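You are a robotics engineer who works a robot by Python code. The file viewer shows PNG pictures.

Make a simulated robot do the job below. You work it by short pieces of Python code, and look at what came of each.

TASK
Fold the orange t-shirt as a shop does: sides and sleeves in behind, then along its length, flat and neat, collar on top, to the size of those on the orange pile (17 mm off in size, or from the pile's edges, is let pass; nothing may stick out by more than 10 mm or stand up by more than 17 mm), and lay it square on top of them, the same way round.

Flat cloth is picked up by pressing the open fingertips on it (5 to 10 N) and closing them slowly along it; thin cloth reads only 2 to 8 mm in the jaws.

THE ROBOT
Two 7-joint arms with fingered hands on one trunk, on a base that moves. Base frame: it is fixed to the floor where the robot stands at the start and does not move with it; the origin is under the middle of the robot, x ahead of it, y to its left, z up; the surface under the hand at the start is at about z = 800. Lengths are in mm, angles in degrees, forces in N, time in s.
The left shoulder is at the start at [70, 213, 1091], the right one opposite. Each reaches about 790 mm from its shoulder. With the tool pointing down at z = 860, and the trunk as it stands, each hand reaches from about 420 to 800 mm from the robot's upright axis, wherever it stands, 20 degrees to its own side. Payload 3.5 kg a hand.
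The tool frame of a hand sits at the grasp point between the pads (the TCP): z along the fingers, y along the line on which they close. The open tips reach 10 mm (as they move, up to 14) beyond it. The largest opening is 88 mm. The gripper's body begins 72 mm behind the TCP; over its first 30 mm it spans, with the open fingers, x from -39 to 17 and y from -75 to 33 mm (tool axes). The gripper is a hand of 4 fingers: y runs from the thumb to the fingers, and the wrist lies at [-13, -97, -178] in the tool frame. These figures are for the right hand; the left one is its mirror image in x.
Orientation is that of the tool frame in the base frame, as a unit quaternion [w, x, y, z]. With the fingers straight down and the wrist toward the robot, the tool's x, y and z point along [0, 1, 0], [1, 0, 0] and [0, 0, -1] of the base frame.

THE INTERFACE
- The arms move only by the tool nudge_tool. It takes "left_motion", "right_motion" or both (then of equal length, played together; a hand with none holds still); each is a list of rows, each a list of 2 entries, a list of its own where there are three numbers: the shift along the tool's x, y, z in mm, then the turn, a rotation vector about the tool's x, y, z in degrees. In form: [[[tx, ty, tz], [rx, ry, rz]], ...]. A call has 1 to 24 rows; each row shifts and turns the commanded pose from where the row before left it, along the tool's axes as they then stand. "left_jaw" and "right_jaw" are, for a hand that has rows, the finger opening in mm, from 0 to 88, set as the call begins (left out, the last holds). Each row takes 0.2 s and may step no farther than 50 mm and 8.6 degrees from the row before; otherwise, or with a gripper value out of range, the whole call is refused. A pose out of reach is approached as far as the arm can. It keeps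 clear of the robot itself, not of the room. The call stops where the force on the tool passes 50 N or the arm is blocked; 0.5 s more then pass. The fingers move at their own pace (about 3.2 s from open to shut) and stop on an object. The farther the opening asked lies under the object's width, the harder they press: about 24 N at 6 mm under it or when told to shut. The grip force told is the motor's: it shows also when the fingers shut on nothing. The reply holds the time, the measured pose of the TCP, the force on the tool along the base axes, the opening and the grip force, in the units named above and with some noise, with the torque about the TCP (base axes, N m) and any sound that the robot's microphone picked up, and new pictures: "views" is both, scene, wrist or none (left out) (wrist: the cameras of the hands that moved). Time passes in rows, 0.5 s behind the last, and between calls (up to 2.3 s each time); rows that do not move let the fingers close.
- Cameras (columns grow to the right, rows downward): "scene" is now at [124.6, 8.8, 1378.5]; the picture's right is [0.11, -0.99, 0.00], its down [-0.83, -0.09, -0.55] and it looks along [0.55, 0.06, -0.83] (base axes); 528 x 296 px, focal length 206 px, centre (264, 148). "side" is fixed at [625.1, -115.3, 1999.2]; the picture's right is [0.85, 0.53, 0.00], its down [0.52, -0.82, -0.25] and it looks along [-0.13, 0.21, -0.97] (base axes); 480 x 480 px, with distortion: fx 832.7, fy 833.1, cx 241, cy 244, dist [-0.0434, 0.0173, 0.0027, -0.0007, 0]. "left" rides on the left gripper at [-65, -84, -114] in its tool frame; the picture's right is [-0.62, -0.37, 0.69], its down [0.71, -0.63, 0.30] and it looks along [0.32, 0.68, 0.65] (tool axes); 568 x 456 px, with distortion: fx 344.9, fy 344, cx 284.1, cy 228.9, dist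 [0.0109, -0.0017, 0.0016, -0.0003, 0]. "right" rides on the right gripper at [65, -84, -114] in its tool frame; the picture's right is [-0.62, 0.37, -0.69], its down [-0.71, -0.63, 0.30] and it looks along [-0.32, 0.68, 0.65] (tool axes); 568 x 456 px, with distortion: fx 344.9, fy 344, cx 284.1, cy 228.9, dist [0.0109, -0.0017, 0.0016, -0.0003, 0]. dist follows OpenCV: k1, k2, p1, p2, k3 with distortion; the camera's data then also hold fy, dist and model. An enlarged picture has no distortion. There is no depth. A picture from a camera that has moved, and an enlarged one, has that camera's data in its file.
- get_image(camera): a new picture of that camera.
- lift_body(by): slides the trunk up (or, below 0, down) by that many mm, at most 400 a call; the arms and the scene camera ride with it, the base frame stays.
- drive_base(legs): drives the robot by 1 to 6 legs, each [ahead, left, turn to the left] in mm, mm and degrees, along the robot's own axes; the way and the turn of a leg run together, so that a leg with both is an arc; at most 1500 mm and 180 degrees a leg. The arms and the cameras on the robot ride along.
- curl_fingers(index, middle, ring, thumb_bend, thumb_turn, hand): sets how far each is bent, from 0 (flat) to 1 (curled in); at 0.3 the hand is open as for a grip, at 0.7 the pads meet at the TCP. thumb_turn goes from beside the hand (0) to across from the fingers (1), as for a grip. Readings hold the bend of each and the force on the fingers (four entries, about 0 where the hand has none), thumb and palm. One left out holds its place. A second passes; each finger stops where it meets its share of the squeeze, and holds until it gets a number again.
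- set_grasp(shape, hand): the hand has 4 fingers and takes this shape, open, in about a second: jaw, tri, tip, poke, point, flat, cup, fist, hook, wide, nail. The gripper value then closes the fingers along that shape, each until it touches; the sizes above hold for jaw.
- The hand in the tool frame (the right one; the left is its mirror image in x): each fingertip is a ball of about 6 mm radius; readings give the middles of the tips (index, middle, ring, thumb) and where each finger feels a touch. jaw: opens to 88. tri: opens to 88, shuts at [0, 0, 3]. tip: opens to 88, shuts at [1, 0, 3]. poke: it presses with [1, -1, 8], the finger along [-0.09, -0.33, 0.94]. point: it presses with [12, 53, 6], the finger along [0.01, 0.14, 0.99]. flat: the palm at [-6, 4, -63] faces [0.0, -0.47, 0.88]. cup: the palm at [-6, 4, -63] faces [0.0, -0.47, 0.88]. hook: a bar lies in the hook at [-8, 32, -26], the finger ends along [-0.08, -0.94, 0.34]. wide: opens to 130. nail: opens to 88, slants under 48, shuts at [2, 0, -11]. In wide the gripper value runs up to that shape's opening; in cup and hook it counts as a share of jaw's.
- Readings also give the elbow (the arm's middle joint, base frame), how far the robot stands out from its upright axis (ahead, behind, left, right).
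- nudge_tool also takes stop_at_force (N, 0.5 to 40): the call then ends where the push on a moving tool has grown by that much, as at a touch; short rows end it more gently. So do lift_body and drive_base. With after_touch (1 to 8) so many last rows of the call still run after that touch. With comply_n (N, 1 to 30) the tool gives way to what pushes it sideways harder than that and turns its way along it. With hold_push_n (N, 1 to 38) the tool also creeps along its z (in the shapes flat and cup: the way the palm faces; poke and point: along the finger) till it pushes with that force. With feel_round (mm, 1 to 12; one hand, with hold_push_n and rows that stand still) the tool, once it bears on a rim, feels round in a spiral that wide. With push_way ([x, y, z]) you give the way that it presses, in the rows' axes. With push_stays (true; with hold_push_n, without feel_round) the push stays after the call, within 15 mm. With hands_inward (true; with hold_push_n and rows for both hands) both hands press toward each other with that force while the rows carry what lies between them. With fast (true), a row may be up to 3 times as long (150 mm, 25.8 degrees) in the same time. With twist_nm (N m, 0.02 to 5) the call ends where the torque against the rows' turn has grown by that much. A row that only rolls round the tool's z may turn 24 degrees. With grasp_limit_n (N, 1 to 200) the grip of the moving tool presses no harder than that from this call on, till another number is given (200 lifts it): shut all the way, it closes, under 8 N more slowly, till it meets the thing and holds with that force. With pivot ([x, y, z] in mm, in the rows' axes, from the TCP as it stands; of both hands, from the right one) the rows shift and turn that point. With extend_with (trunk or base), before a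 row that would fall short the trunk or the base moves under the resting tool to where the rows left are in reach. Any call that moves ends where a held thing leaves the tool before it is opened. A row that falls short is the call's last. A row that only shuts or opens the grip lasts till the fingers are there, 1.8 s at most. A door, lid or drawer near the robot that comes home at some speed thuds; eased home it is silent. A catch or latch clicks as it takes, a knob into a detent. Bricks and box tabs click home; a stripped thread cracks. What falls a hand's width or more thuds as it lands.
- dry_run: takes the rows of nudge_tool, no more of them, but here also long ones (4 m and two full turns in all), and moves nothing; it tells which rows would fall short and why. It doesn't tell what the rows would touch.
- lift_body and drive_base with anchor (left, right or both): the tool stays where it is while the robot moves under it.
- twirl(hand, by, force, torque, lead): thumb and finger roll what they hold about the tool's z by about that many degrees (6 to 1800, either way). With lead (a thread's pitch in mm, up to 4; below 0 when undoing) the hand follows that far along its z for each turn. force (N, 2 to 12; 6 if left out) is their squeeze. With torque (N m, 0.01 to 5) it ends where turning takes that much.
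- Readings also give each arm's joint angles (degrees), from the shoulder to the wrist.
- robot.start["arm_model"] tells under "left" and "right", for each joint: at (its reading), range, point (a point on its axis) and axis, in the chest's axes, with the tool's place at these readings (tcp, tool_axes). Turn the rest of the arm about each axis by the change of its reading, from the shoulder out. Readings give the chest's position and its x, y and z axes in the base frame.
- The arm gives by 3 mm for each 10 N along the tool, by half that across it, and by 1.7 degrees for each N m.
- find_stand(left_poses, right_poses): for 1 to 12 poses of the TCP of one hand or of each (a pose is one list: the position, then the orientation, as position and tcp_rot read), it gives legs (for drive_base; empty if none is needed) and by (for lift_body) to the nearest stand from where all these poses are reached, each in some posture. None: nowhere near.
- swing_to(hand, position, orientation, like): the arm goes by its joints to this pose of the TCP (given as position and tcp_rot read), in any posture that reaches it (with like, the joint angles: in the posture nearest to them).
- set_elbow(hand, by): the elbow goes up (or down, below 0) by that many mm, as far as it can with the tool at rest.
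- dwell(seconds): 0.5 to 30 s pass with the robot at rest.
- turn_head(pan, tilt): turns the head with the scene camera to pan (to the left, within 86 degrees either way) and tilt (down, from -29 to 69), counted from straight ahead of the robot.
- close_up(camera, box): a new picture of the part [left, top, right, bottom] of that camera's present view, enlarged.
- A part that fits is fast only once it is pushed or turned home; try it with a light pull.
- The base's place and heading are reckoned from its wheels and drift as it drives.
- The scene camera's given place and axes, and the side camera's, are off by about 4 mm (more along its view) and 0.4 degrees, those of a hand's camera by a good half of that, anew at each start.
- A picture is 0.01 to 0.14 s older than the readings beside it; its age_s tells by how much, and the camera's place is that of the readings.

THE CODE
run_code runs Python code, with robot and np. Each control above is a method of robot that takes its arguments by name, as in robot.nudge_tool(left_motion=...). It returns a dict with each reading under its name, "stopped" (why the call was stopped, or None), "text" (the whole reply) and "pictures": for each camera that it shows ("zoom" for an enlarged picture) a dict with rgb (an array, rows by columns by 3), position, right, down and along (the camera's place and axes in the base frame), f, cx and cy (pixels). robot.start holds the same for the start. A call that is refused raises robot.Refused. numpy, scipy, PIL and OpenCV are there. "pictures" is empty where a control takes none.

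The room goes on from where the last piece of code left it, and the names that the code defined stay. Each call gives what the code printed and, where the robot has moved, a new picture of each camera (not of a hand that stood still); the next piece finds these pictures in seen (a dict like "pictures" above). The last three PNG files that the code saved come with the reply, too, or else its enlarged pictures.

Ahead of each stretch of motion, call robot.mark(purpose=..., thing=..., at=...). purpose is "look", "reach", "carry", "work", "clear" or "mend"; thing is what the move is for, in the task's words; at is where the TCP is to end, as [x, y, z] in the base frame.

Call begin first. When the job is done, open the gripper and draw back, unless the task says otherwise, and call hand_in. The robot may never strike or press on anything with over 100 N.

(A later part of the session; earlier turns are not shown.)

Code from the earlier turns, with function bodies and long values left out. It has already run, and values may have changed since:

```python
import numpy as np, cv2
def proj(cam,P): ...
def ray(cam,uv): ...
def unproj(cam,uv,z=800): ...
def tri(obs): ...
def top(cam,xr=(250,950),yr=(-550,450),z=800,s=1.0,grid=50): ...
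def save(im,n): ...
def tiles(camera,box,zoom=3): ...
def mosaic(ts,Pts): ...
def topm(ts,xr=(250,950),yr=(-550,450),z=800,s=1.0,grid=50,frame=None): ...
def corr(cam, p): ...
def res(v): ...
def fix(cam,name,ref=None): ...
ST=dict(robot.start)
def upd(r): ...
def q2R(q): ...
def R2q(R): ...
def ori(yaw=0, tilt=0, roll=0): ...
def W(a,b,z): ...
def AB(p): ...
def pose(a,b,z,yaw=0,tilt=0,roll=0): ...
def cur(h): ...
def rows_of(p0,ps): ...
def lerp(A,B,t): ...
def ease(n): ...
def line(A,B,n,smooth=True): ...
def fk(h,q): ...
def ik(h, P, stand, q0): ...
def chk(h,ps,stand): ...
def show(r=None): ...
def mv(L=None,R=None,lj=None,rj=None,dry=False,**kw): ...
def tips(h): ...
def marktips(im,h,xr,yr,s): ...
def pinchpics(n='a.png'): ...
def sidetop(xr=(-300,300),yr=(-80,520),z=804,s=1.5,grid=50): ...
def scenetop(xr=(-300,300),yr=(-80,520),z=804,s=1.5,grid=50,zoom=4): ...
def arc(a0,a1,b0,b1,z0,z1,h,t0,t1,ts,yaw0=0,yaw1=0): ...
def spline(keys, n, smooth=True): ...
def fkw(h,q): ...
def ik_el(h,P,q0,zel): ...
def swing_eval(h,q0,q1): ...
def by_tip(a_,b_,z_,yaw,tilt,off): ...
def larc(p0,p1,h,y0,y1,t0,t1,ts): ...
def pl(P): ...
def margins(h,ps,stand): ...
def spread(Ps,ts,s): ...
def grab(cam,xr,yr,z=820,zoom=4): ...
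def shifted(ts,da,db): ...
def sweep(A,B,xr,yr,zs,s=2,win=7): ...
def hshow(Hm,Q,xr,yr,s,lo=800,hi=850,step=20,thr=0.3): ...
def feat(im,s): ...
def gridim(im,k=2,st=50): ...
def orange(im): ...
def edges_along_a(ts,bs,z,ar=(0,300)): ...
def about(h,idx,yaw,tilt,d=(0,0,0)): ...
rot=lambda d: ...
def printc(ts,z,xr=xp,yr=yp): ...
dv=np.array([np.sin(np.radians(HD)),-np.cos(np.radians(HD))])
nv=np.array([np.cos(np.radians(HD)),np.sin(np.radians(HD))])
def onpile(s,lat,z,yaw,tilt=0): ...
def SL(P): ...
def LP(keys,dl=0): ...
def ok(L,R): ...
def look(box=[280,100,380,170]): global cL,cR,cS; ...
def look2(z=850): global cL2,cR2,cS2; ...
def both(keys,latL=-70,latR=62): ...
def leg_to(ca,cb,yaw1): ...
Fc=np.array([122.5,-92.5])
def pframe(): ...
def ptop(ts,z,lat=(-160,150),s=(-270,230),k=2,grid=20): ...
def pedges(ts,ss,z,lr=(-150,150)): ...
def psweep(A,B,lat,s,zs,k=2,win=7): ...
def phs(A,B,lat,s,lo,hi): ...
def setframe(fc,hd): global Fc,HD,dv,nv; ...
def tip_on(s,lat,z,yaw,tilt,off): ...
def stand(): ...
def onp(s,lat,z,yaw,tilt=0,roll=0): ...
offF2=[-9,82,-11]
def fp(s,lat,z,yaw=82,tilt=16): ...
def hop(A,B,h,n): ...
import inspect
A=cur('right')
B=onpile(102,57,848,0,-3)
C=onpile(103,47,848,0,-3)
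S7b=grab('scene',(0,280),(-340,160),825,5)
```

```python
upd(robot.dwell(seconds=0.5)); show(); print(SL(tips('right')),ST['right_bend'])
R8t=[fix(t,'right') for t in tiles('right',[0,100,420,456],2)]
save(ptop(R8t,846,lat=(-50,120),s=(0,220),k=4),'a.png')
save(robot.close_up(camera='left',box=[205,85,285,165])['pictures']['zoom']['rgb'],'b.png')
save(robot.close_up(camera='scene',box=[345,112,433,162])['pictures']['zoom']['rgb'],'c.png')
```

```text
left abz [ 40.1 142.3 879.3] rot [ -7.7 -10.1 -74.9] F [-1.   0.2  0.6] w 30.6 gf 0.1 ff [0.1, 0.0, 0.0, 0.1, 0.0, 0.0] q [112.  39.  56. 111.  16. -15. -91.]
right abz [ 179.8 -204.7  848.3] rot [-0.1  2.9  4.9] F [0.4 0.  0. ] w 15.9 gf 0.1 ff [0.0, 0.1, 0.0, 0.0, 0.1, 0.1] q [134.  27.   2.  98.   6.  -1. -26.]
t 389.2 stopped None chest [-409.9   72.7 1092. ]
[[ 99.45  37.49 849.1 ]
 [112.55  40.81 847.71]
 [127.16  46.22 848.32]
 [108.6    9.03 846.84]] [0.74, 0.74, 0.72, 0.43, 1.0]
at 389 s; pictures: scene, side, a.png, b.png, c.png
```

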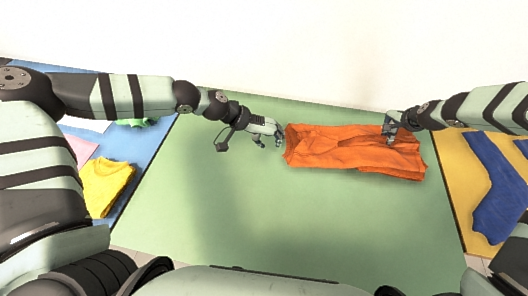

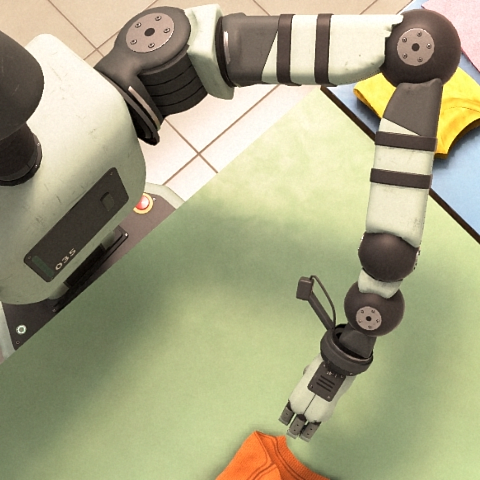

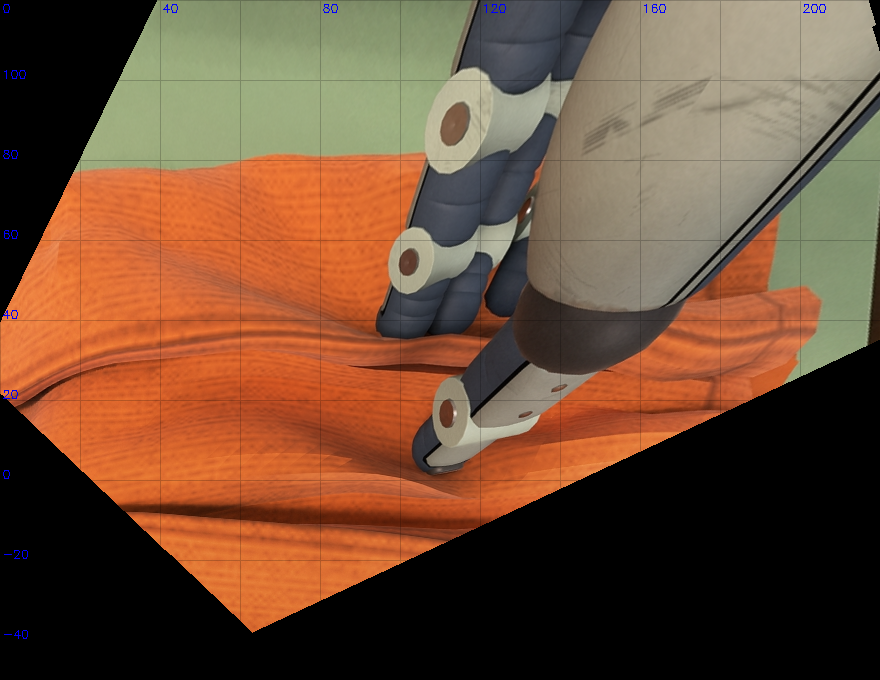

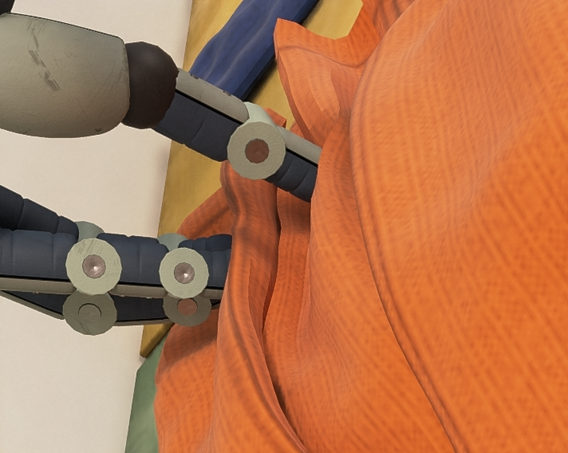

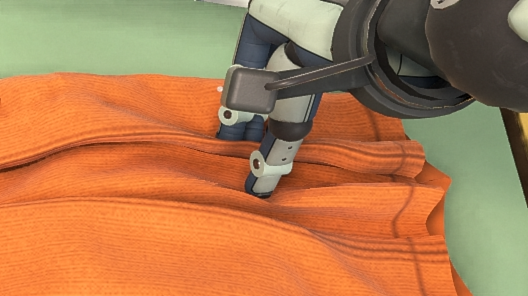

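```python
def PW(s,lat,z):
    p=Fc+s*dv+lat*nv; return W(p[0],p[1],z)
def xsec(cam,s0,lat=(-40,110),zr=(820,890),k=7):
    la=np.linspace(lat[0],lat[1],int((lat[1]-lat[0])*k)); zz=np.linspace(zr[1],zr[0],int((zr[1]-zr[0])*k))
    LA,ZZ=np.meshgrid(la,zz)
    O=PW(s0,0,0); el=PW(s0,1,0)-O
    P=O+LA[...,None]*el+ZZ[...,None]*np.array([0,0,1.])
    d=P-np.array(cam['position']); x=d@np.array(cam['right']); y=d@np.array(cam['down']); w=d@np.array(cam['along'])
    u=(cam['cx']+cam['f']*x/w).astype(np.float32); v=(cam['cy']+cam['f']*y/w).astype(np.float32)
    im=cv2.remap(np.ascontiguousarray(cam['rgb']),u,v,cv2.INTER_CUBIC); ov=im.copy()
    for l in range(int(np.ceil(lat[0]/10))*10,lat[1],10):
        c=int((l-lat[0])*k); cv2.line(ov,(c,0),(c,im.shape[0]),(0,0,0),1); cv2.putText(ov,str(l),(c+2,12),0,0.4,(0,0,255),1)
    for z in range(int(np.ceil(zr[0]/10))*10,zr[1],10):
        r_=int((zr[1]-z)*k); cv2.line(ov,(0,r_),(im.shape[1],r_),(0,0,0),1); cv2.putText(ov,str(z),(2,r_-2),0,0.4,(0,0,255),1)
    return cv2.addWeighted(im,0.6,ov,0.4,0)
cl=fix(robot.close_up(camera='left',box=[190,75,310,171])['pictures']['zoom'],'left')
print(SL(np.array(cl['position'])))
save(xsec(cl,100),'a.png')
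```

```text
[-348.65 -144.41  978.43]
at 389 s; pictures: a.png
```

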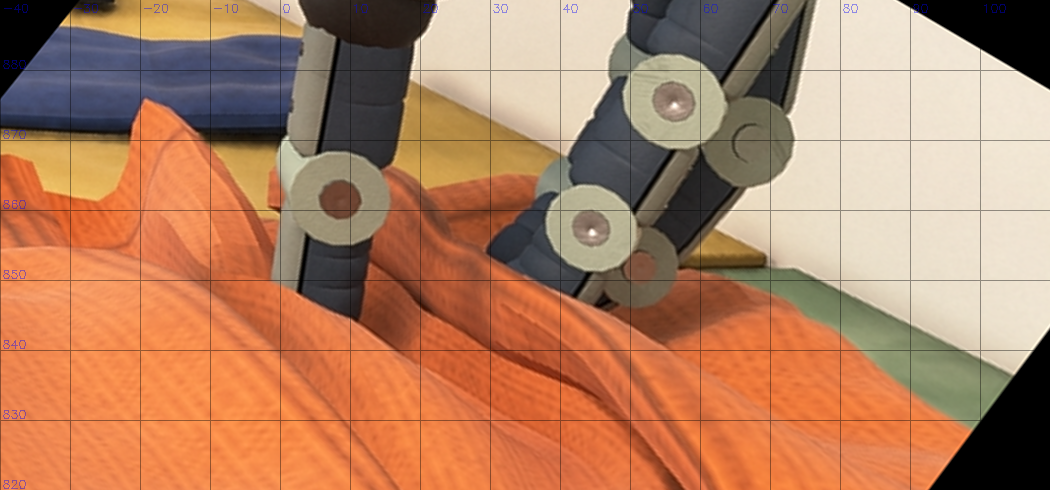

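```python
A=cur('right'); B=onpile(101,58,846.5,0,-3)
mv(None,hop(A,B,13,8)+[B]); show(); print(SL(tips('right')))
cl=fix(robot.close_up(camera='left',box=[190,75,310,171])['pictures']['zoom'],'left')
save(xsec(cl,100),'a.png')
save(robot.close_up(camera='scene',box=[345,112,433,162])['pictures']['zoom']['rgb'],'b.png')
save(robot.close_up(camera='right',box=[120,220,360,440])['pictures']['zoom']['rgb'],'c.png')
```

```text
left abz [ 40.1 142.2 879.3] rot [ -7.7 -10.1 -74.9] F [-0.4  0.1  0.8] w 30.6 gf 0.0 ff [0.0, 0.1, 0.0, 0.0, 0.0, 0.0] q [112.  39.  56. 111.  16. -15. -91.]
right abz [ 189.4 -201.3  855.8] rot [-0.1  2.9  4.9] F [0.4 0.2 0. ] w 16.1 gf 0.0 ff [0.0, 0.0, 0.1, 0.0, 0.1, 0.0] q [133.  26.   2.  96.   6.  -3. -26.]
t 390.6 stopped stopped in row 6 (right hand): the held thing left the tool; the commanded pose is now the measured one chest [-409.8   72.7 1092. ]
[[ 96.91  47.4  856.6 ]
 [110.01  50.72 855.21]
 [124.62  56.14 855.82]
 [107.46  17.65 854.71]]
at 391 s; pictures: scene, right, side, a.png, b.png, c.png
```

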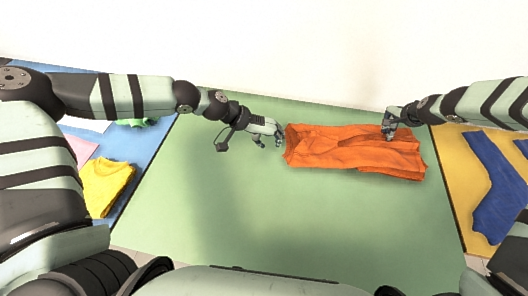

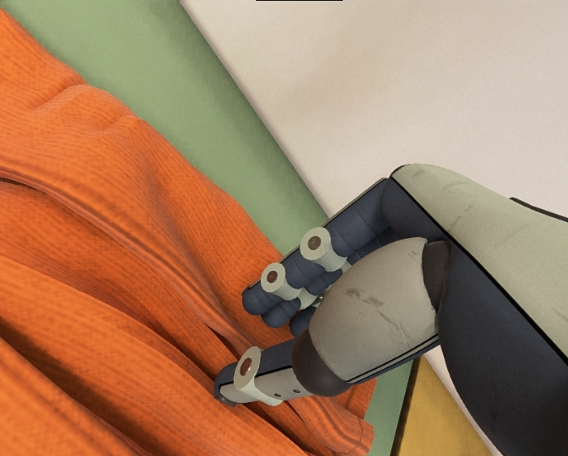

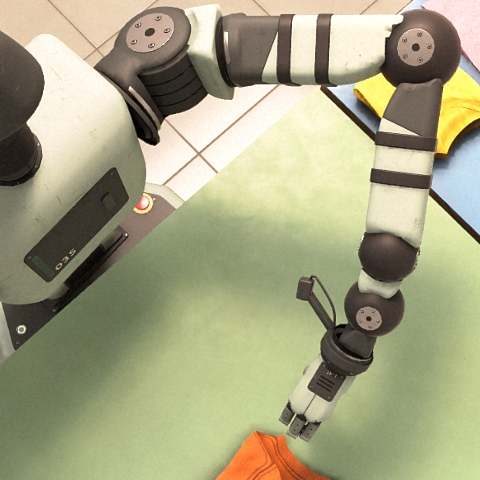

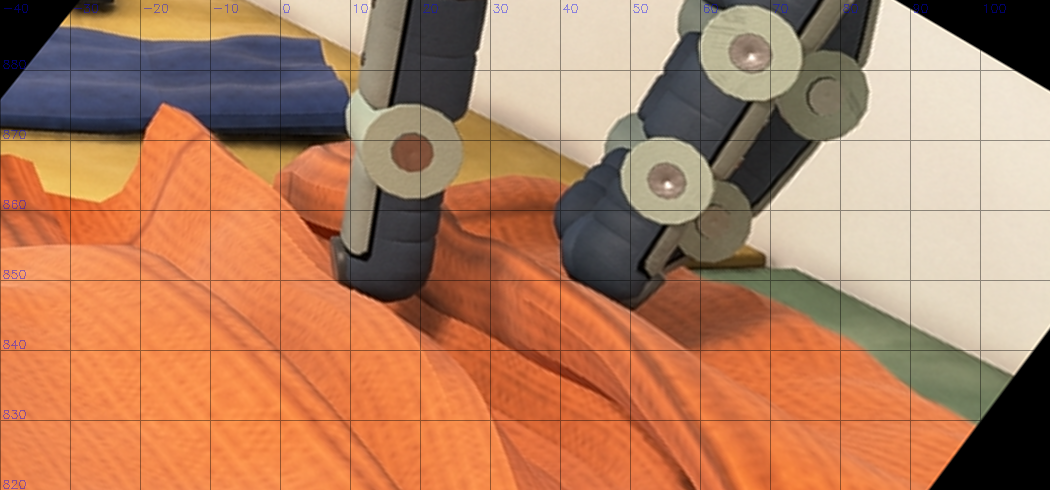

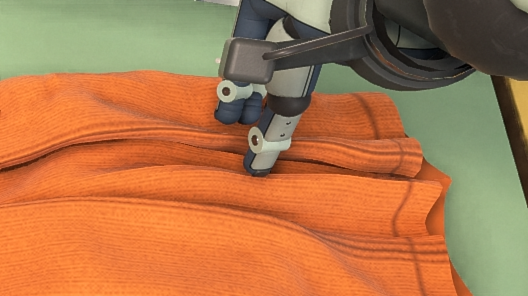

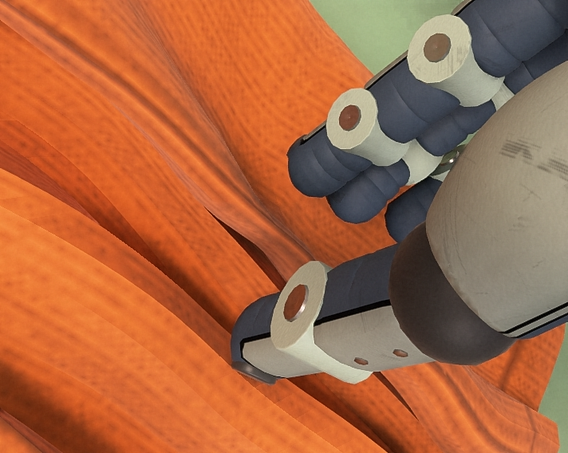

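```python
A=cur('right'); B=onpile(101,59.5,846,0,-3)
mv(None,spline([A,onpile(101,59.5,852,0,-3),B],4)+[B]); show(); print(SL(tips('right')))
cl=fix(robot.close_up(camera='left',box=[190,75,310,171])['pictures']['zoom'],'left')
save(xsec(cl,100),'a.png')
save(robot.close_up(camera='scene',box=[345,112,433,162])['pictures']['zoom']['rgb'],'b.png')
save(robot.close_up(camera='right',box=[120,220,360,440])['pictures']['zoom']['rgb'],'c.png')
```

```text
left abz [ 40.1 142.3 879.3] rot [ -7.7 -10.1 -74.9] F [-0.5 -0.   1. ] w 30.6 gf 0.0 ff [0.0, 0.1, 0.0, 0.0, 0.0, 0.0] q [112.  39.  56. 111.  16. -15. -91.]
right abz [ 191.9 -201.2  846.2] rot [-0.1  2.9  4.8] F [0.6 0.2 0.3] w 16.1 gf 0.1 ff [0.0, 0.1, 0.1, 0.1, 0.0, 0.1] q [132.  26.   3.  95.   6.  -2. -26.]
t 391.8 stopped None chest [-409.8   72.7 1092. ]
[[ 97.07  49.87 847.  ]
 [110.18  53.17 845.61]
 [124.79  58.57 846.22]
 [107.58  20.11 845.11]]
at 392 s; pictures: scene, right, side, a.png, b.png, c.png
```

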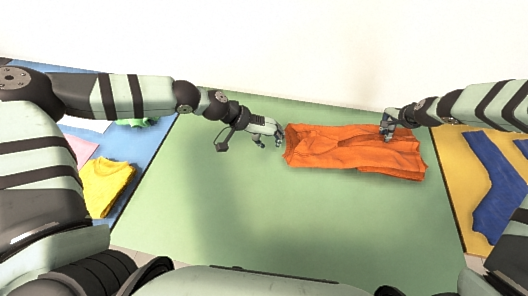

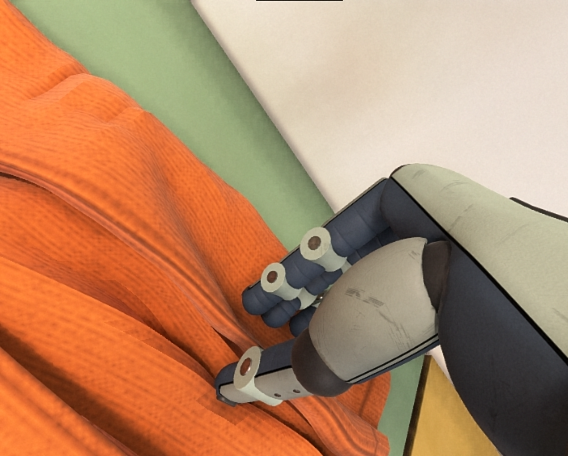

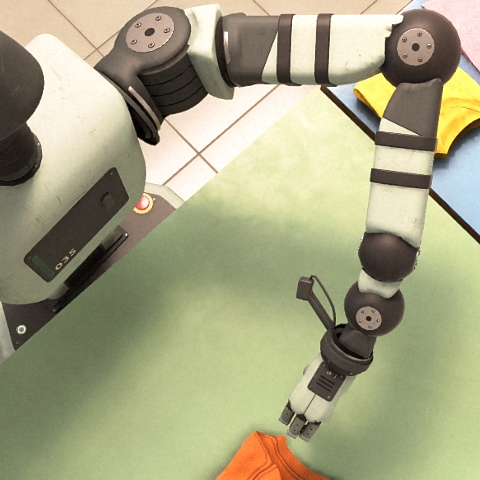

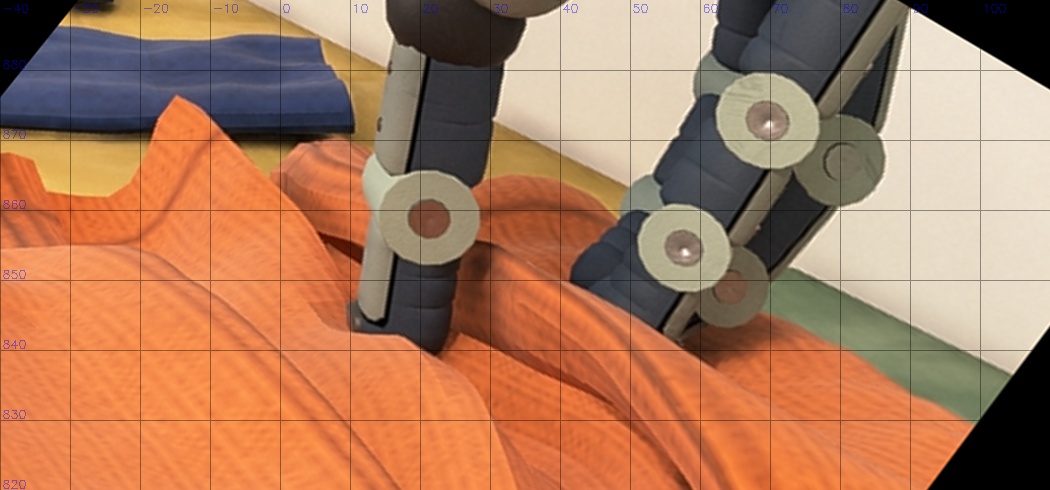

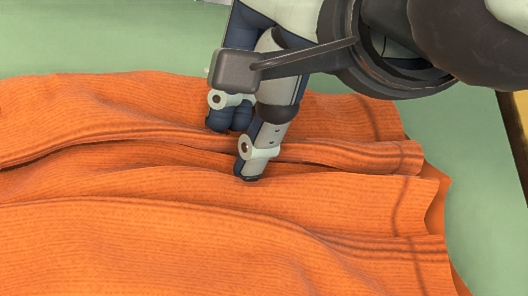

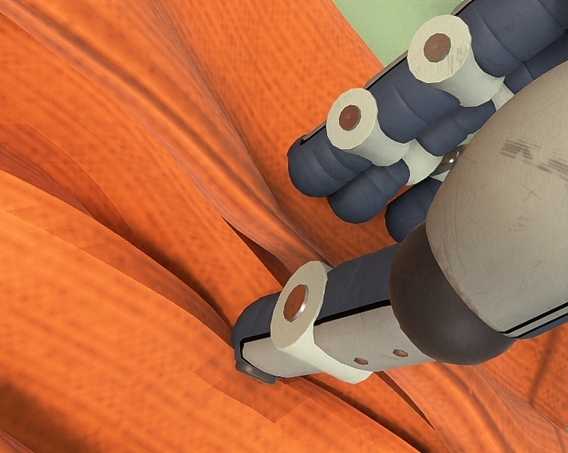

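```python
A=cur('right'); B=onpile(101,58,843.5,0,-3)
mv(None,line(A,B,2,False))
r=upd(robot.curl_fingers(index=0.79,middle=0.79,ring=0.78,thumb_bend=0.53,hand='right')); show(); print(SL(tips('right')),ST['right_bend'])
cl=fix(robot.close_up(camera='left',box=[190,75,310,171])['pictures']['zoom'],'left')
save(xsec(cl,100),'a.png')
save(robot.close_up(camera='scene',box=[345,112,433,162])['pictures']['zoom']['rgb'],'b.png')
save(robot.close_up(camera='right',box=[120,220,360,440])['pictures']['zoom']['rgb'],'c.png')
```

```text
left abz [ 40.1 142.3 879.4] rot [ -7.7 -10.1 -74.9] F [-0.6  0.   1. ] w 30.6 gf 0.0 ff [0.0, 0.0, 0.0, 0.0, 0.1, 0.0] q [112.  39.  56. 111.  16. -15. -91.]
right abz [ 190.5 -202.   842.9] rot [-0.1  2.9  4.8] F [ 0.1 -0.2  0.4] w 4.5 gf 0.1 ff [0.1, 0.0, 0.1, 0.0, 0.0, 0.1] q [131.  26.   3.  95.   6.  -2. -26.]
t 394.3 stopped None chest [-409.9   72.8 1092. ]
[[ 97.22  47.58 845.95]
 [110.34  55.5  842.92]
 [123.75  55.74 846.5 ]
 [104.77  31.61 841.45]] [0.74, 0.73, 0.73, 0.6, 1.0]
at 394 s; pictures: scene, right, side, a.png, b.png, c.png
```

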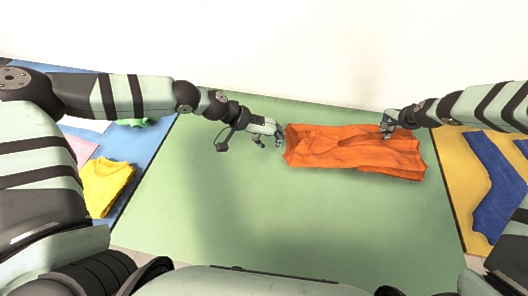

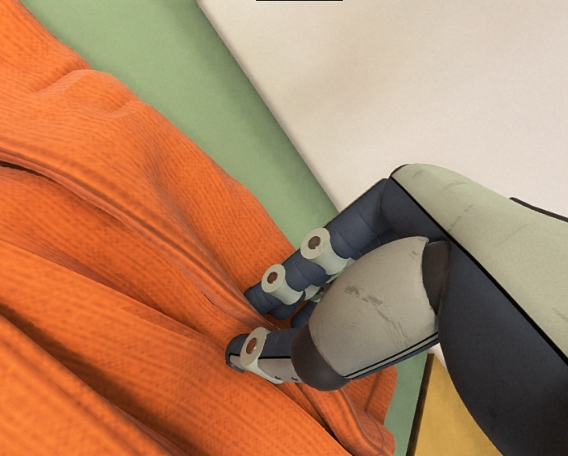

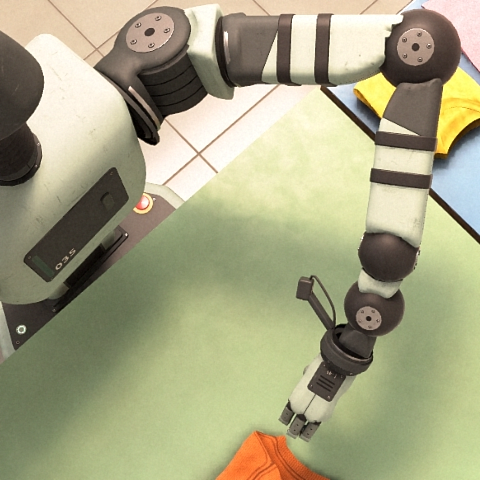

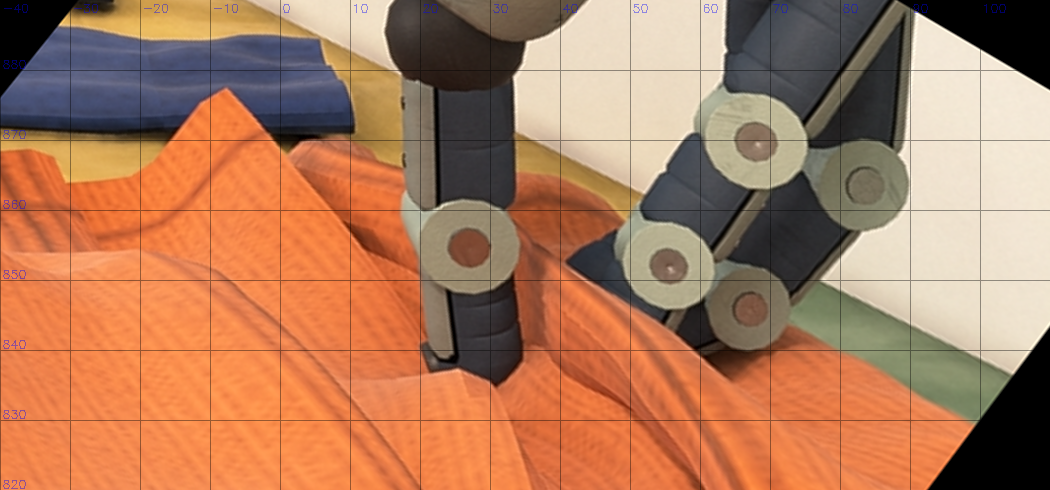

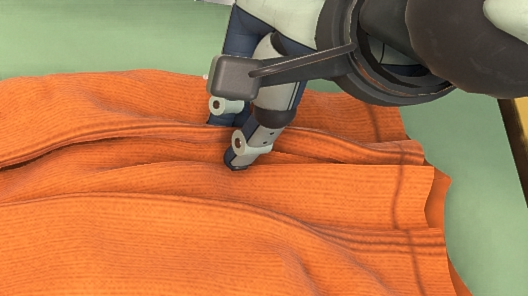

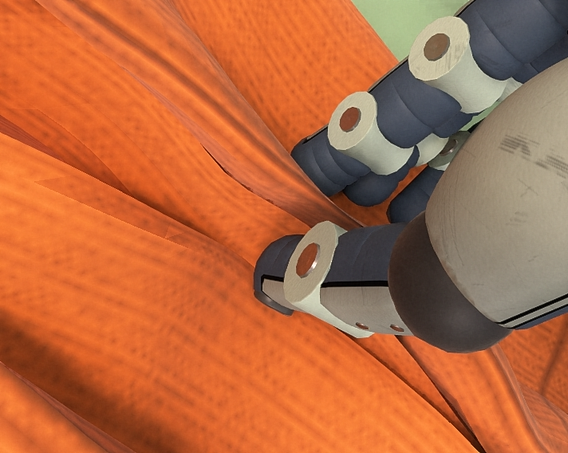

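```python
A=cur('right'); B=onpile(101,55,845,0,-3)
mv(None,line(A,B,2,False))
r=upd(robot.curl_fingers(thumb_bend=0.72,hand='right')); show(); print(SL(tips('right')),ST['right_bend'])
A=cur('right'); B=onpile(101,52,860,0,-3)
mv(None,line(A,B,4)+[B]); show(); print(SL(tips('right')),ST['right_bend'])
cl=fix(robot.close_up(camera='left',box=[190,75,310,171])['pictures']['zoom'],'left')
save(xsec(cl,100),'a.png')
save(robot.close_up(camera='scene',box=[345,112,433,162])['pictures']['zoom']['rgb'],'b.png')
save(robot.close_up(camera='right',box=[120,220,360,440])['pictures']['zoom']['rgb'],'c.png')
```

```text
left abz [ 40.  142.3 879.4] rot [ -7.7 -10.1 -74.9] F [-0.6  0.   0.9] w 30.6 gf 0.0 ff [0.0, 0.1, 0.0, 0.1, 0.1, 0.1] q [112.  39.  56. 111.  16. -15. -91.]
right abz [ 187.  -201.2  845.8] rot [-0.1  3.1  5.4] F [-0.4 -0.3  0.5] w 0.4 gf 0.1 ff [0.0, 0.0, 0.0, 0.0, 0.0, 0.0] q [132.  26.   2.  96.   6.  -2. -26.]
t 396.6 stopped None chest [-410.    72.7 1092.1]
[[ 94.42  54.46 842.51]
 [108.26  50.95 855.41]
 [121.89  47.04 859.01]
 [104.21  41.95 843.18]] [0.71, 0.77, 0.78, 0.7, 1.0]
left abz [ 40.2 142.3 879.3] rot [ -7.7 -10.1 -74.9] F [-0.6  0.2  0.8] w 30.6 gf 0.0 ff [0.0, 0.1, 0.0, 0.0, 0.0, 0.0] q [112.  39.  56. 111.  16. -15. -91.]
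right abz [ 184.6 -202.1  859.4] rot [-0.5  3.1  4.9] F [ 0.3 -0.   0. ] w 7.0 gf 0.1 ff [0.1, 0.0, 0.1, 0.0, 0.1, 0.0] q [135.  26.   2.  97.   7.  -2. -26.]
t 398.2 stopped None chest [-409.8   72.7 1092. ]
[[ 95.42  62.62 852.58]
 [108.9   48.38 869.07]
 [122.47  44.36 872.78]
 [101.97  41.32 856.9 ]] [0.6, 0.77, 0.78, 0.7, 1.0]
at 398 s; pictures: scene, right, side, a.png, b.png, c.png
```

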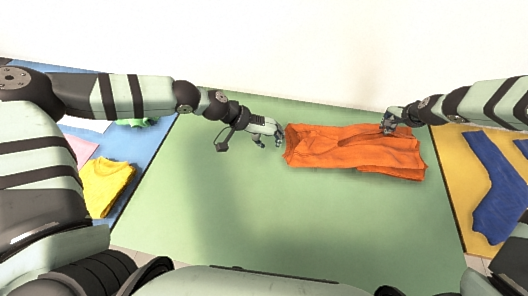

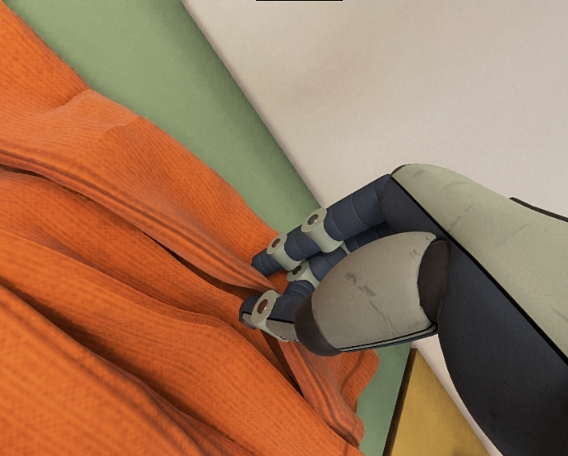

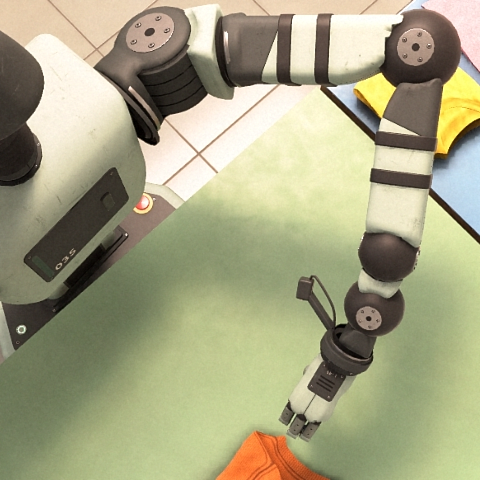

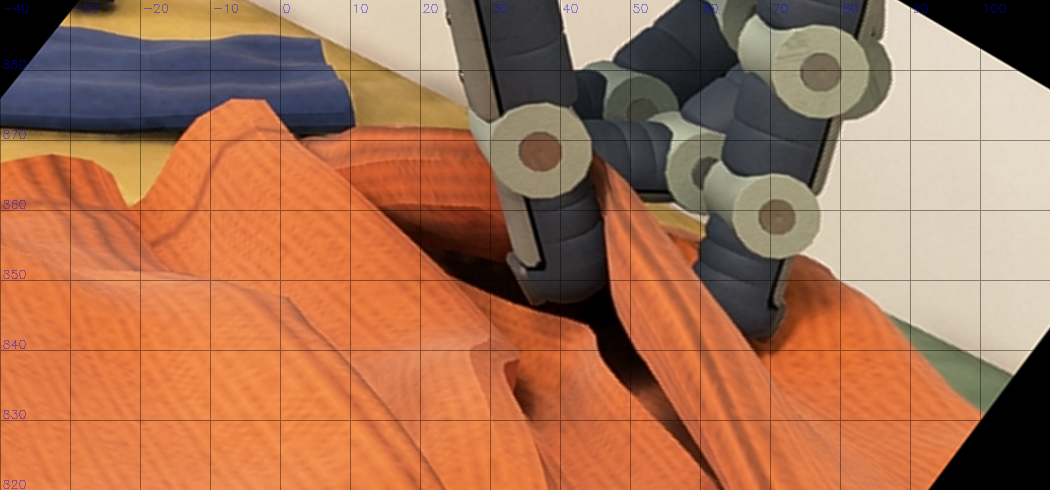

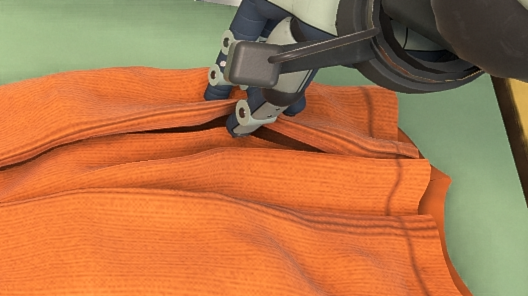

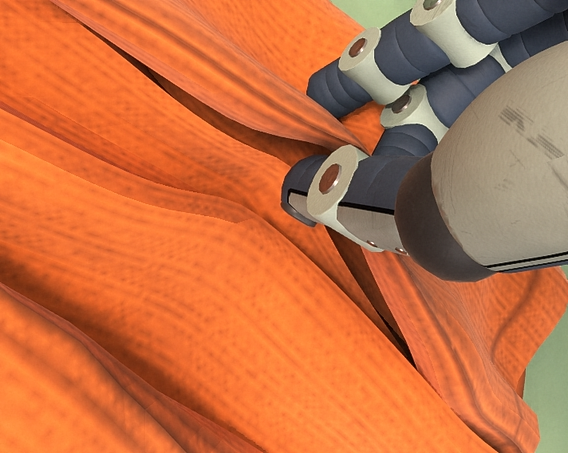

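```python
A=cur('right'); B=onpile(103,22,866,0,-10)
robot.mark(purpose='work',thing='far side flap of the orange t-shirt',at=[float(x) for x in B[0]])
R=spline([A,onpile(102,42,868,0,-6),B],8)+[B]
if ok(None,R): mv(None,R)
show(); print(SL(tips('right')),ST['right_bend'])
cl=fix(robot.close_up(camera='left',box=[190,75,310,171])['pictures']['zoom'],'left')
save(xsec(cl,100,lat=(-60,100),k=6),'a.png')
S7b=grab('scene',(0,280),(-340,160),825,5)
save(ptop(S7b,842,lat=(-130,150),s=(-100,240),k=3),'b.png')
save(robot.close_up(camera='right',box=[120,220,360,440])['pictures']['zoom']['rgb'],'c.png')
```

```text
left abz [ 40.1 142.3 879.3] rot [ -7.7 -10.1 -74.9] F [-0.7  0.2  0.6] w 30.6 gf 0.1 ff [0.0, 0.1, 0.0, 0.0, 0.1, 0.0] q [112.  39.  56. 111.  16. -15. -91.]
right abz [ 154.5 -206.9  866.7] rot [-0.4 10.   4.9] F [0.5 0.3 0.3] w 5.6 gf 0.0 ff [0.0, 0.0, 0.1, 0.0, 0.0, 0.1] q [138.  25.   0.  99.   9. -10. -25.]
t 400.4 stopped None chest [-409.9   72.8 1092. ]
[[ 98.24  30.46 859.38]
 [111.12  19.17 876.7 ]
 [124.71  15.6  880.78]
 [104.1   10.71 865.51]] [0.61, 0.77, 0.78, 0.7, 1.0]
at 401 s; pictures: scene, right, side, a.png, b.png, c.png
```

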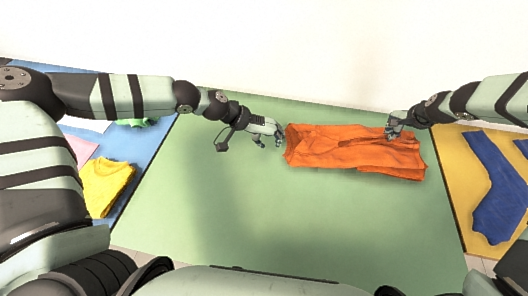

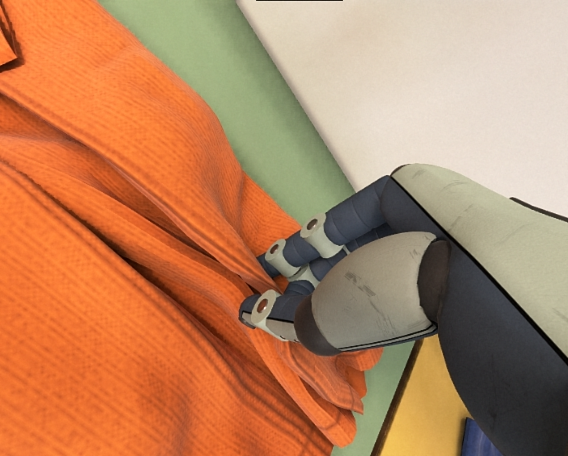

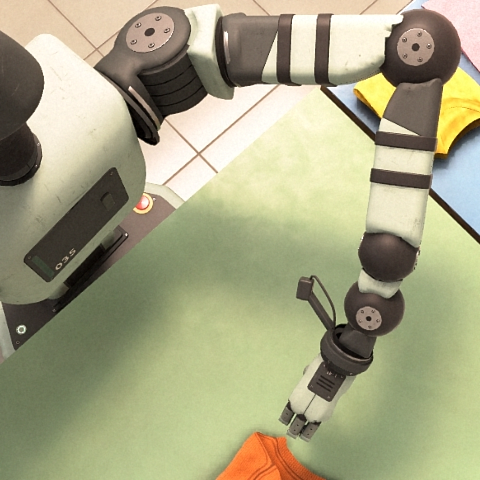

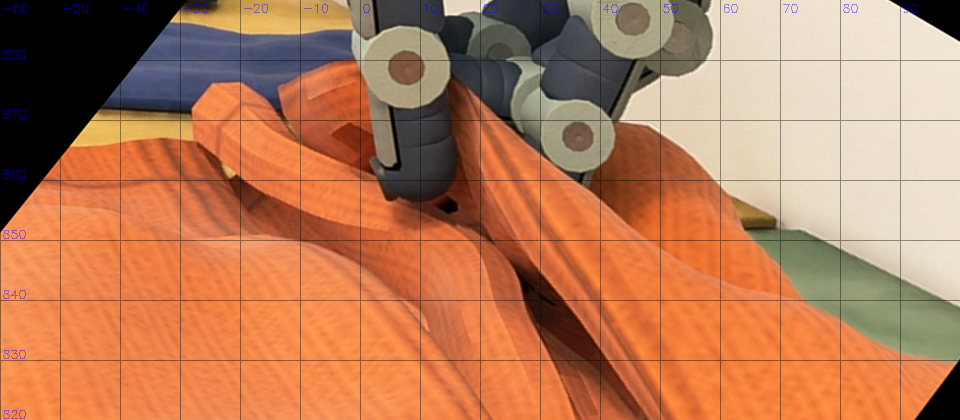

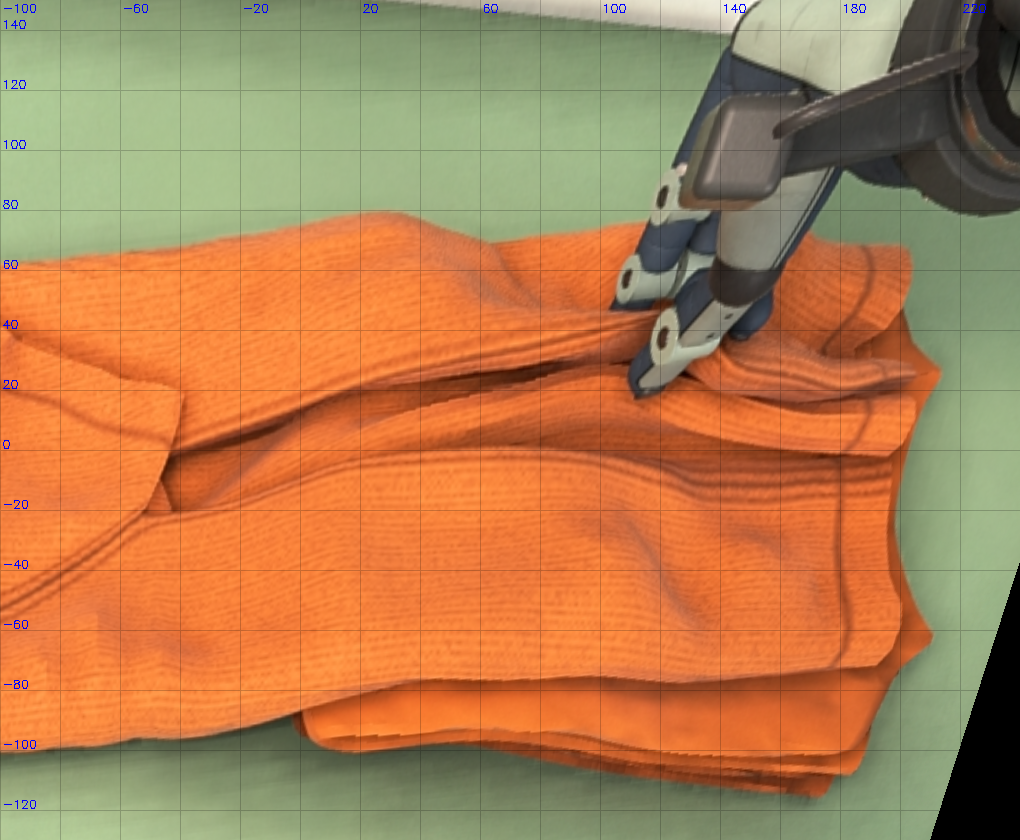

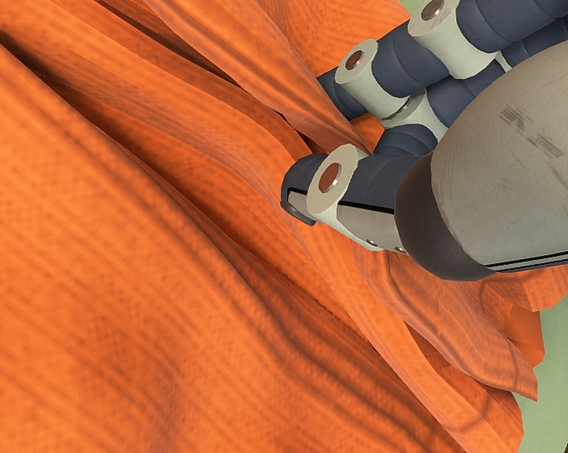

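```python
A=cur('right'); B=onpile(100,92,888,0,5)
robot.mark(purpose='mend',thing='far side flap of the orange t-shirt',at=[float(x) for x in B[0]])
R=spline([A,onpile(102,55,882,0,-3),B],10)+[B]
if ok(None,R): mv(None,R)
show(); print(SL(tips('right')),ST['right_bend'])
def look3(s0=100,zp=842):
    global S7b
    cl=fix(robot.close_up(camera='left',box=[160,55,320,183])['pictures']['zoom'],'left')
    save(xsec(cl,s0,lat=(-70,150),zr=(810,930),k=4),'a.png')
    S7b=grab('scene',(0,300),(-340,160),825,5)
    save(ptop(S7b,zp,lat=(-130,170),s=(-240,240),k=2),'b.png')
look3()
```

```text
left abz [ 40.1 142.3 879.4] rot [ -7.7 -10.1 -74.9] F [-0.9  0.2  0.6] w 30.6 gf 0.1 ff [0.0, 0.0, 0.0, 0.0, 0.1, 0.0] q [112.  39.  56. 111.  16. -15. -91.]
right abz [ 224.1 -197.6  887.5] rot [ 0.6 -4.9  4.8] F [-0.3  0.1 -0.2] w 5.4 gf 0.0 ff [0.1, 0.1, 0.1, 0.0, 0.0, 0.1] q [134.  26.   3.  93.   4.   1. -26.]
t 403.6 stopped None chest [-409.9   72.7 1092. ]
[[ 95.02 102.15 882.69]
 [107.96  86.77 896.45]
 [121.57  82.26 899.39]
 [100.87  81.49 883.49]] [0.61, 0.77, 0.78, 0.7, 1.0]
at 405 s; pictures: scene, right, side, a.png, b.png
```

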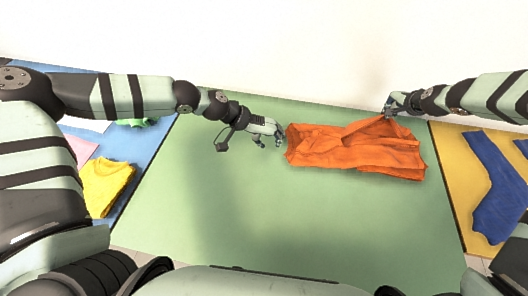

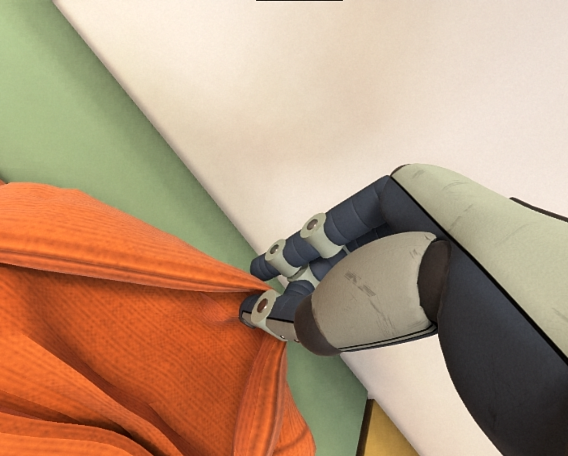

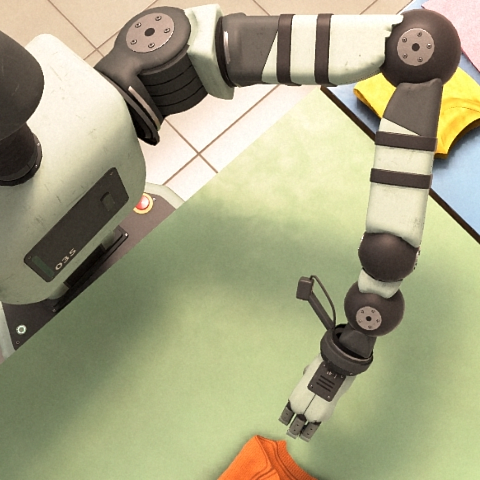

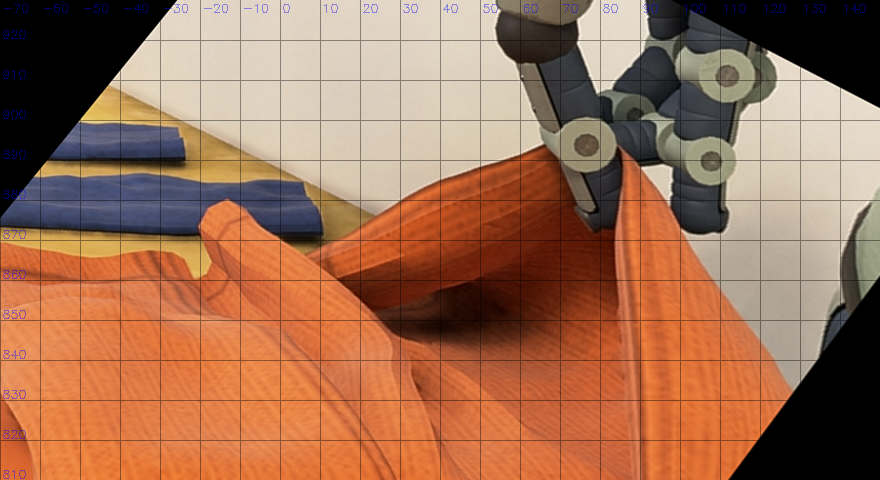

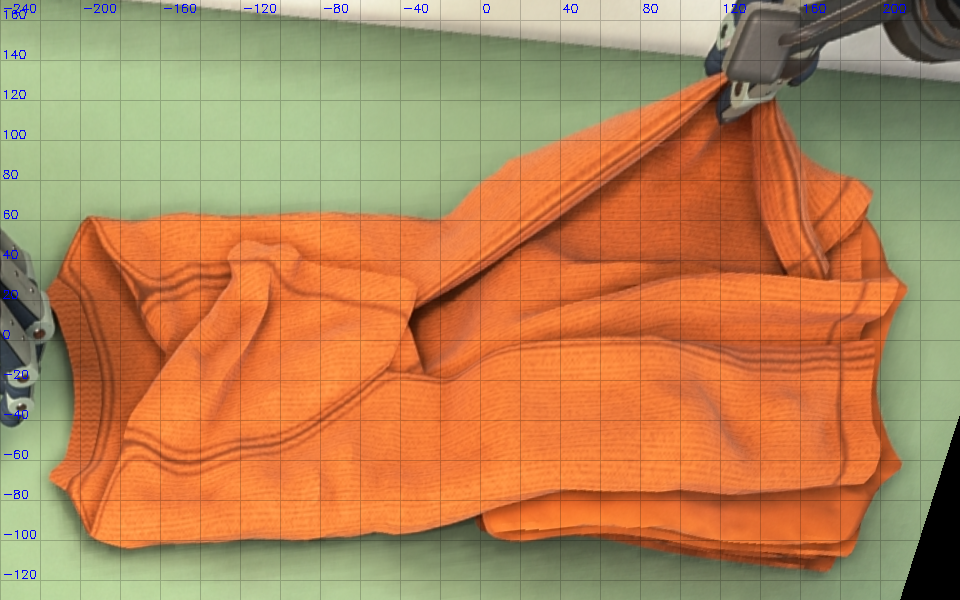

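```python
print(stand())
for tilt in (15,30,40):
  for yaw in (-30,-45,-60):
    ps=[onpile(90,l,845,yaw,tilt) for l in (-50,20,50,70)]
    print(tilt,yaw,margins('left',ps,stand()))
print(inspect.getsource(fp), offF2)
print(ST['left_fingertips'],ST['right_elbow'],SL(np.array(ST['left_elbow'])))
```

```text
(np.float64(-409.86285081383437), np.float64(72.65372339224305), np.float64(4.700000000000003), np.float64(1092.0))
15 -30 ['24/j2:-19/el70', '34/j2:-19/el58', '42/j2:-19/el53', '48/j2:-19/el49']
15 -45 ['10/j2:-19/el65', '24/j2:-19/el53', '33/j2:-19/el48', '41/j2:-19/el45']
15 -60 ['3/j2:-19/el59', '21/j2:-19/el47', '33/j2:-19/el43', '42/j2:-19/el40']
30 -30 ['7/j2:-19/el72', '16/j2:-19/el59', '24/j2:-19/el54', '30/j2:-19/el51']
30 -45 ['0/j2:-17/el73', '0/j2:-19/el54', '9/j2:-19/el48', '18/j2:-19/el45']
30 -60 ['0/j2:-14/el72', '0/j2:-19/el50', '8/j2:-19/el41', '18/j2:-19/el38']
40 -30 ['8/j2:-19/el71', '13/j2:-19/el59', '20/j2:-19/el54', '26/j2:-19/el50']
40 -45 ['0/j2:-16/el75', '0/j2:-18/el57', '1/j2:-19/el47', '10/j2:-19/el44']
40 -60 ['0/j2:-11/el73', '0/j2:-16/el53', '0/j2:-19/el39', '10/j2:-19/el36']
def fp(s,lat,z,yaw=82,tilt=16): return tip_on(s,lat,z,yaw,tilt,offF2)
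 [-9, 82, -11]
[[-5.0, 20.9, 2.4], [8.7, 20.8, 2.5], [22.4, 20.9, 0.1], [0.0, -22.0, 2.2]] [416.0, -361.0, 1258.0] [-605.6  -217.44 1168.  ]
at 405 s; pictures: none, as the robot has not moved
```

```python
offLT=[0,-22,2.2]
for s_ in (120,135,150):
  for tilt,yaw in ((30,-55),(35,-55),(38,-58)):
    ps=[tip_on(s_,l,z,yaw,tilt,offLT) for l,z in ((-45,860),(-45,836),(-62,836))]
    print(s_,tilt,yaw,margins('left',ps,stand()))
A=cur('left'); B=tip_on(135,-45,862,-56,35,offLT)
L=spline([A,onpile(-150,-68,905,-74,18),onpile(20,-58,905,-62,30),B],16)
print(ok(L,None))
```

```text
120 30 -55 ['11/j2:-19/el61', '13/j2:-19/el60', '9/j2:-19/el63']
120 35 -55 ['4/j2:-19/el62', '6/j2:-19/el60', '2/j2:-19/el63']
120 38 -58 ['0/j2:-19/el61', '1/j2:-19/el58', '0/j2:-18/el63']
135 30 -55 ['24/j2:-19/el61', '25/j2:-19/el60', '22/j2:-19/el63']
135 35 -55 ['16/j2:-19/el61', '19/j2:-19/el60', '15/j2:-19/el62']
135 38 -58 ['11/j2:-19/el60', '14/j2:-19/el58', '10/j2:-19/el61']
150 30 -55 ['36/j2:-19/el61', '38/j2:-19/el60', '34/j2:-19/el62']
150 35 -55 ['30/j2:-19/el61', '32/j2:-19/el60', '28/j2:-19/el62']
150 38 -58 ['24/j2:-19/el60', '27/j2:-19/el58', '23/j2:-19/el61']
left hand would fall short: row 16 (row 16: joint 2 at its end (1 is at the shoulder); short by 5.0 mm and 0.0 degrees; no clear posture reaches the last pose from here; it does with the base 100.0 mm ahead and 0.0 to the left; with extend_with the robot looks for a place from which the rows are in reach)
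left fingertips at the last pose, as now bent (base frame): [[617.0, -446.0, 885.0], [629.0, -441.0, 885.0], [641.0, -433.0, 888.0], [606.0, -412.0, 862.0]]
False
at 405 s; pictures: scene, side
```

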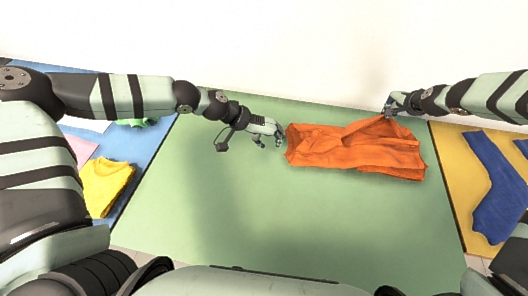

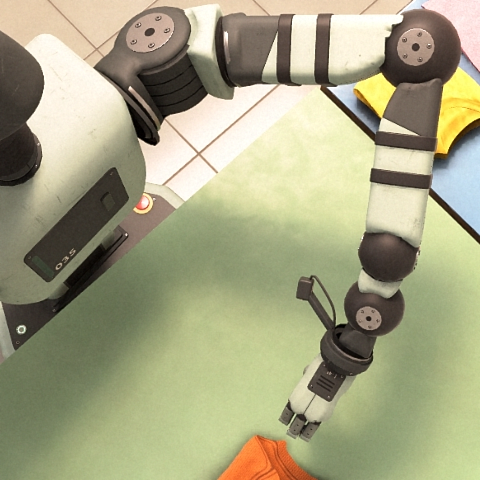

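```python
A=cur('left'); B=tip_on(123,-45,858,-58,38,offLT)
L=spline([A,onpile(-150,-68,905,-74,18),onpile(20,-58,905,-63,31),B],16)
C=tip_on(123,-45,830,-58,38,offLT)
robot.mark(purpose='mend',thing='near side of the orange t-shirt',at=[float(x) for x in C[0]])
if ok(L+line(B,C,4),None):
    mv(L,None)
    mv(line(cur('left'),C,7,False),None,stop_at_force=0.8); show(); print(SL(tips('left')))
    S7b=grab('scene',(0,300),(-340,160),825,5)
    save(ptop(S7b,842,lat=(-130,170),s=(-240,240),k=2),'b.png')
```

```text
left abz [  99.9 -245.5  848.3] rot [-17.2 -35.3 -51. ] F [-0.6  0.3  1.7] w 28.1 gf 0.0 ff [0.0, 0.1, 0.0, 0.0, 0.0, 0.1] q [ 79. -23.  66.  57.  -5.  23. -82.]
right abz [ 224.3 -198.2  887. ] rot [ 0.6 -4.8  4.8] F [-0.1  0.2 -0.4] w 5.3 gf 0.0 ff [0.0, 0.1, 0.0, 0.1, 0.2, 0.0] q [134.  26.   3.  93.   4.   2. -26.]
t 410.6 stopped stopped in row 7 (left hand): the force on the tool changed by as much as was asked; the commanded pose now lies on the row's line, as far along as the tool got chest [-409.7   71.3 1095.9]
[[154.77 -30.73 859.21]
 [147.48 -19.13 859.15]
 [139.02  -8.28 861.18]
 [123.6  -43.25 833.01]]
at 411 s; pictures: scene, left, side, b.png
```

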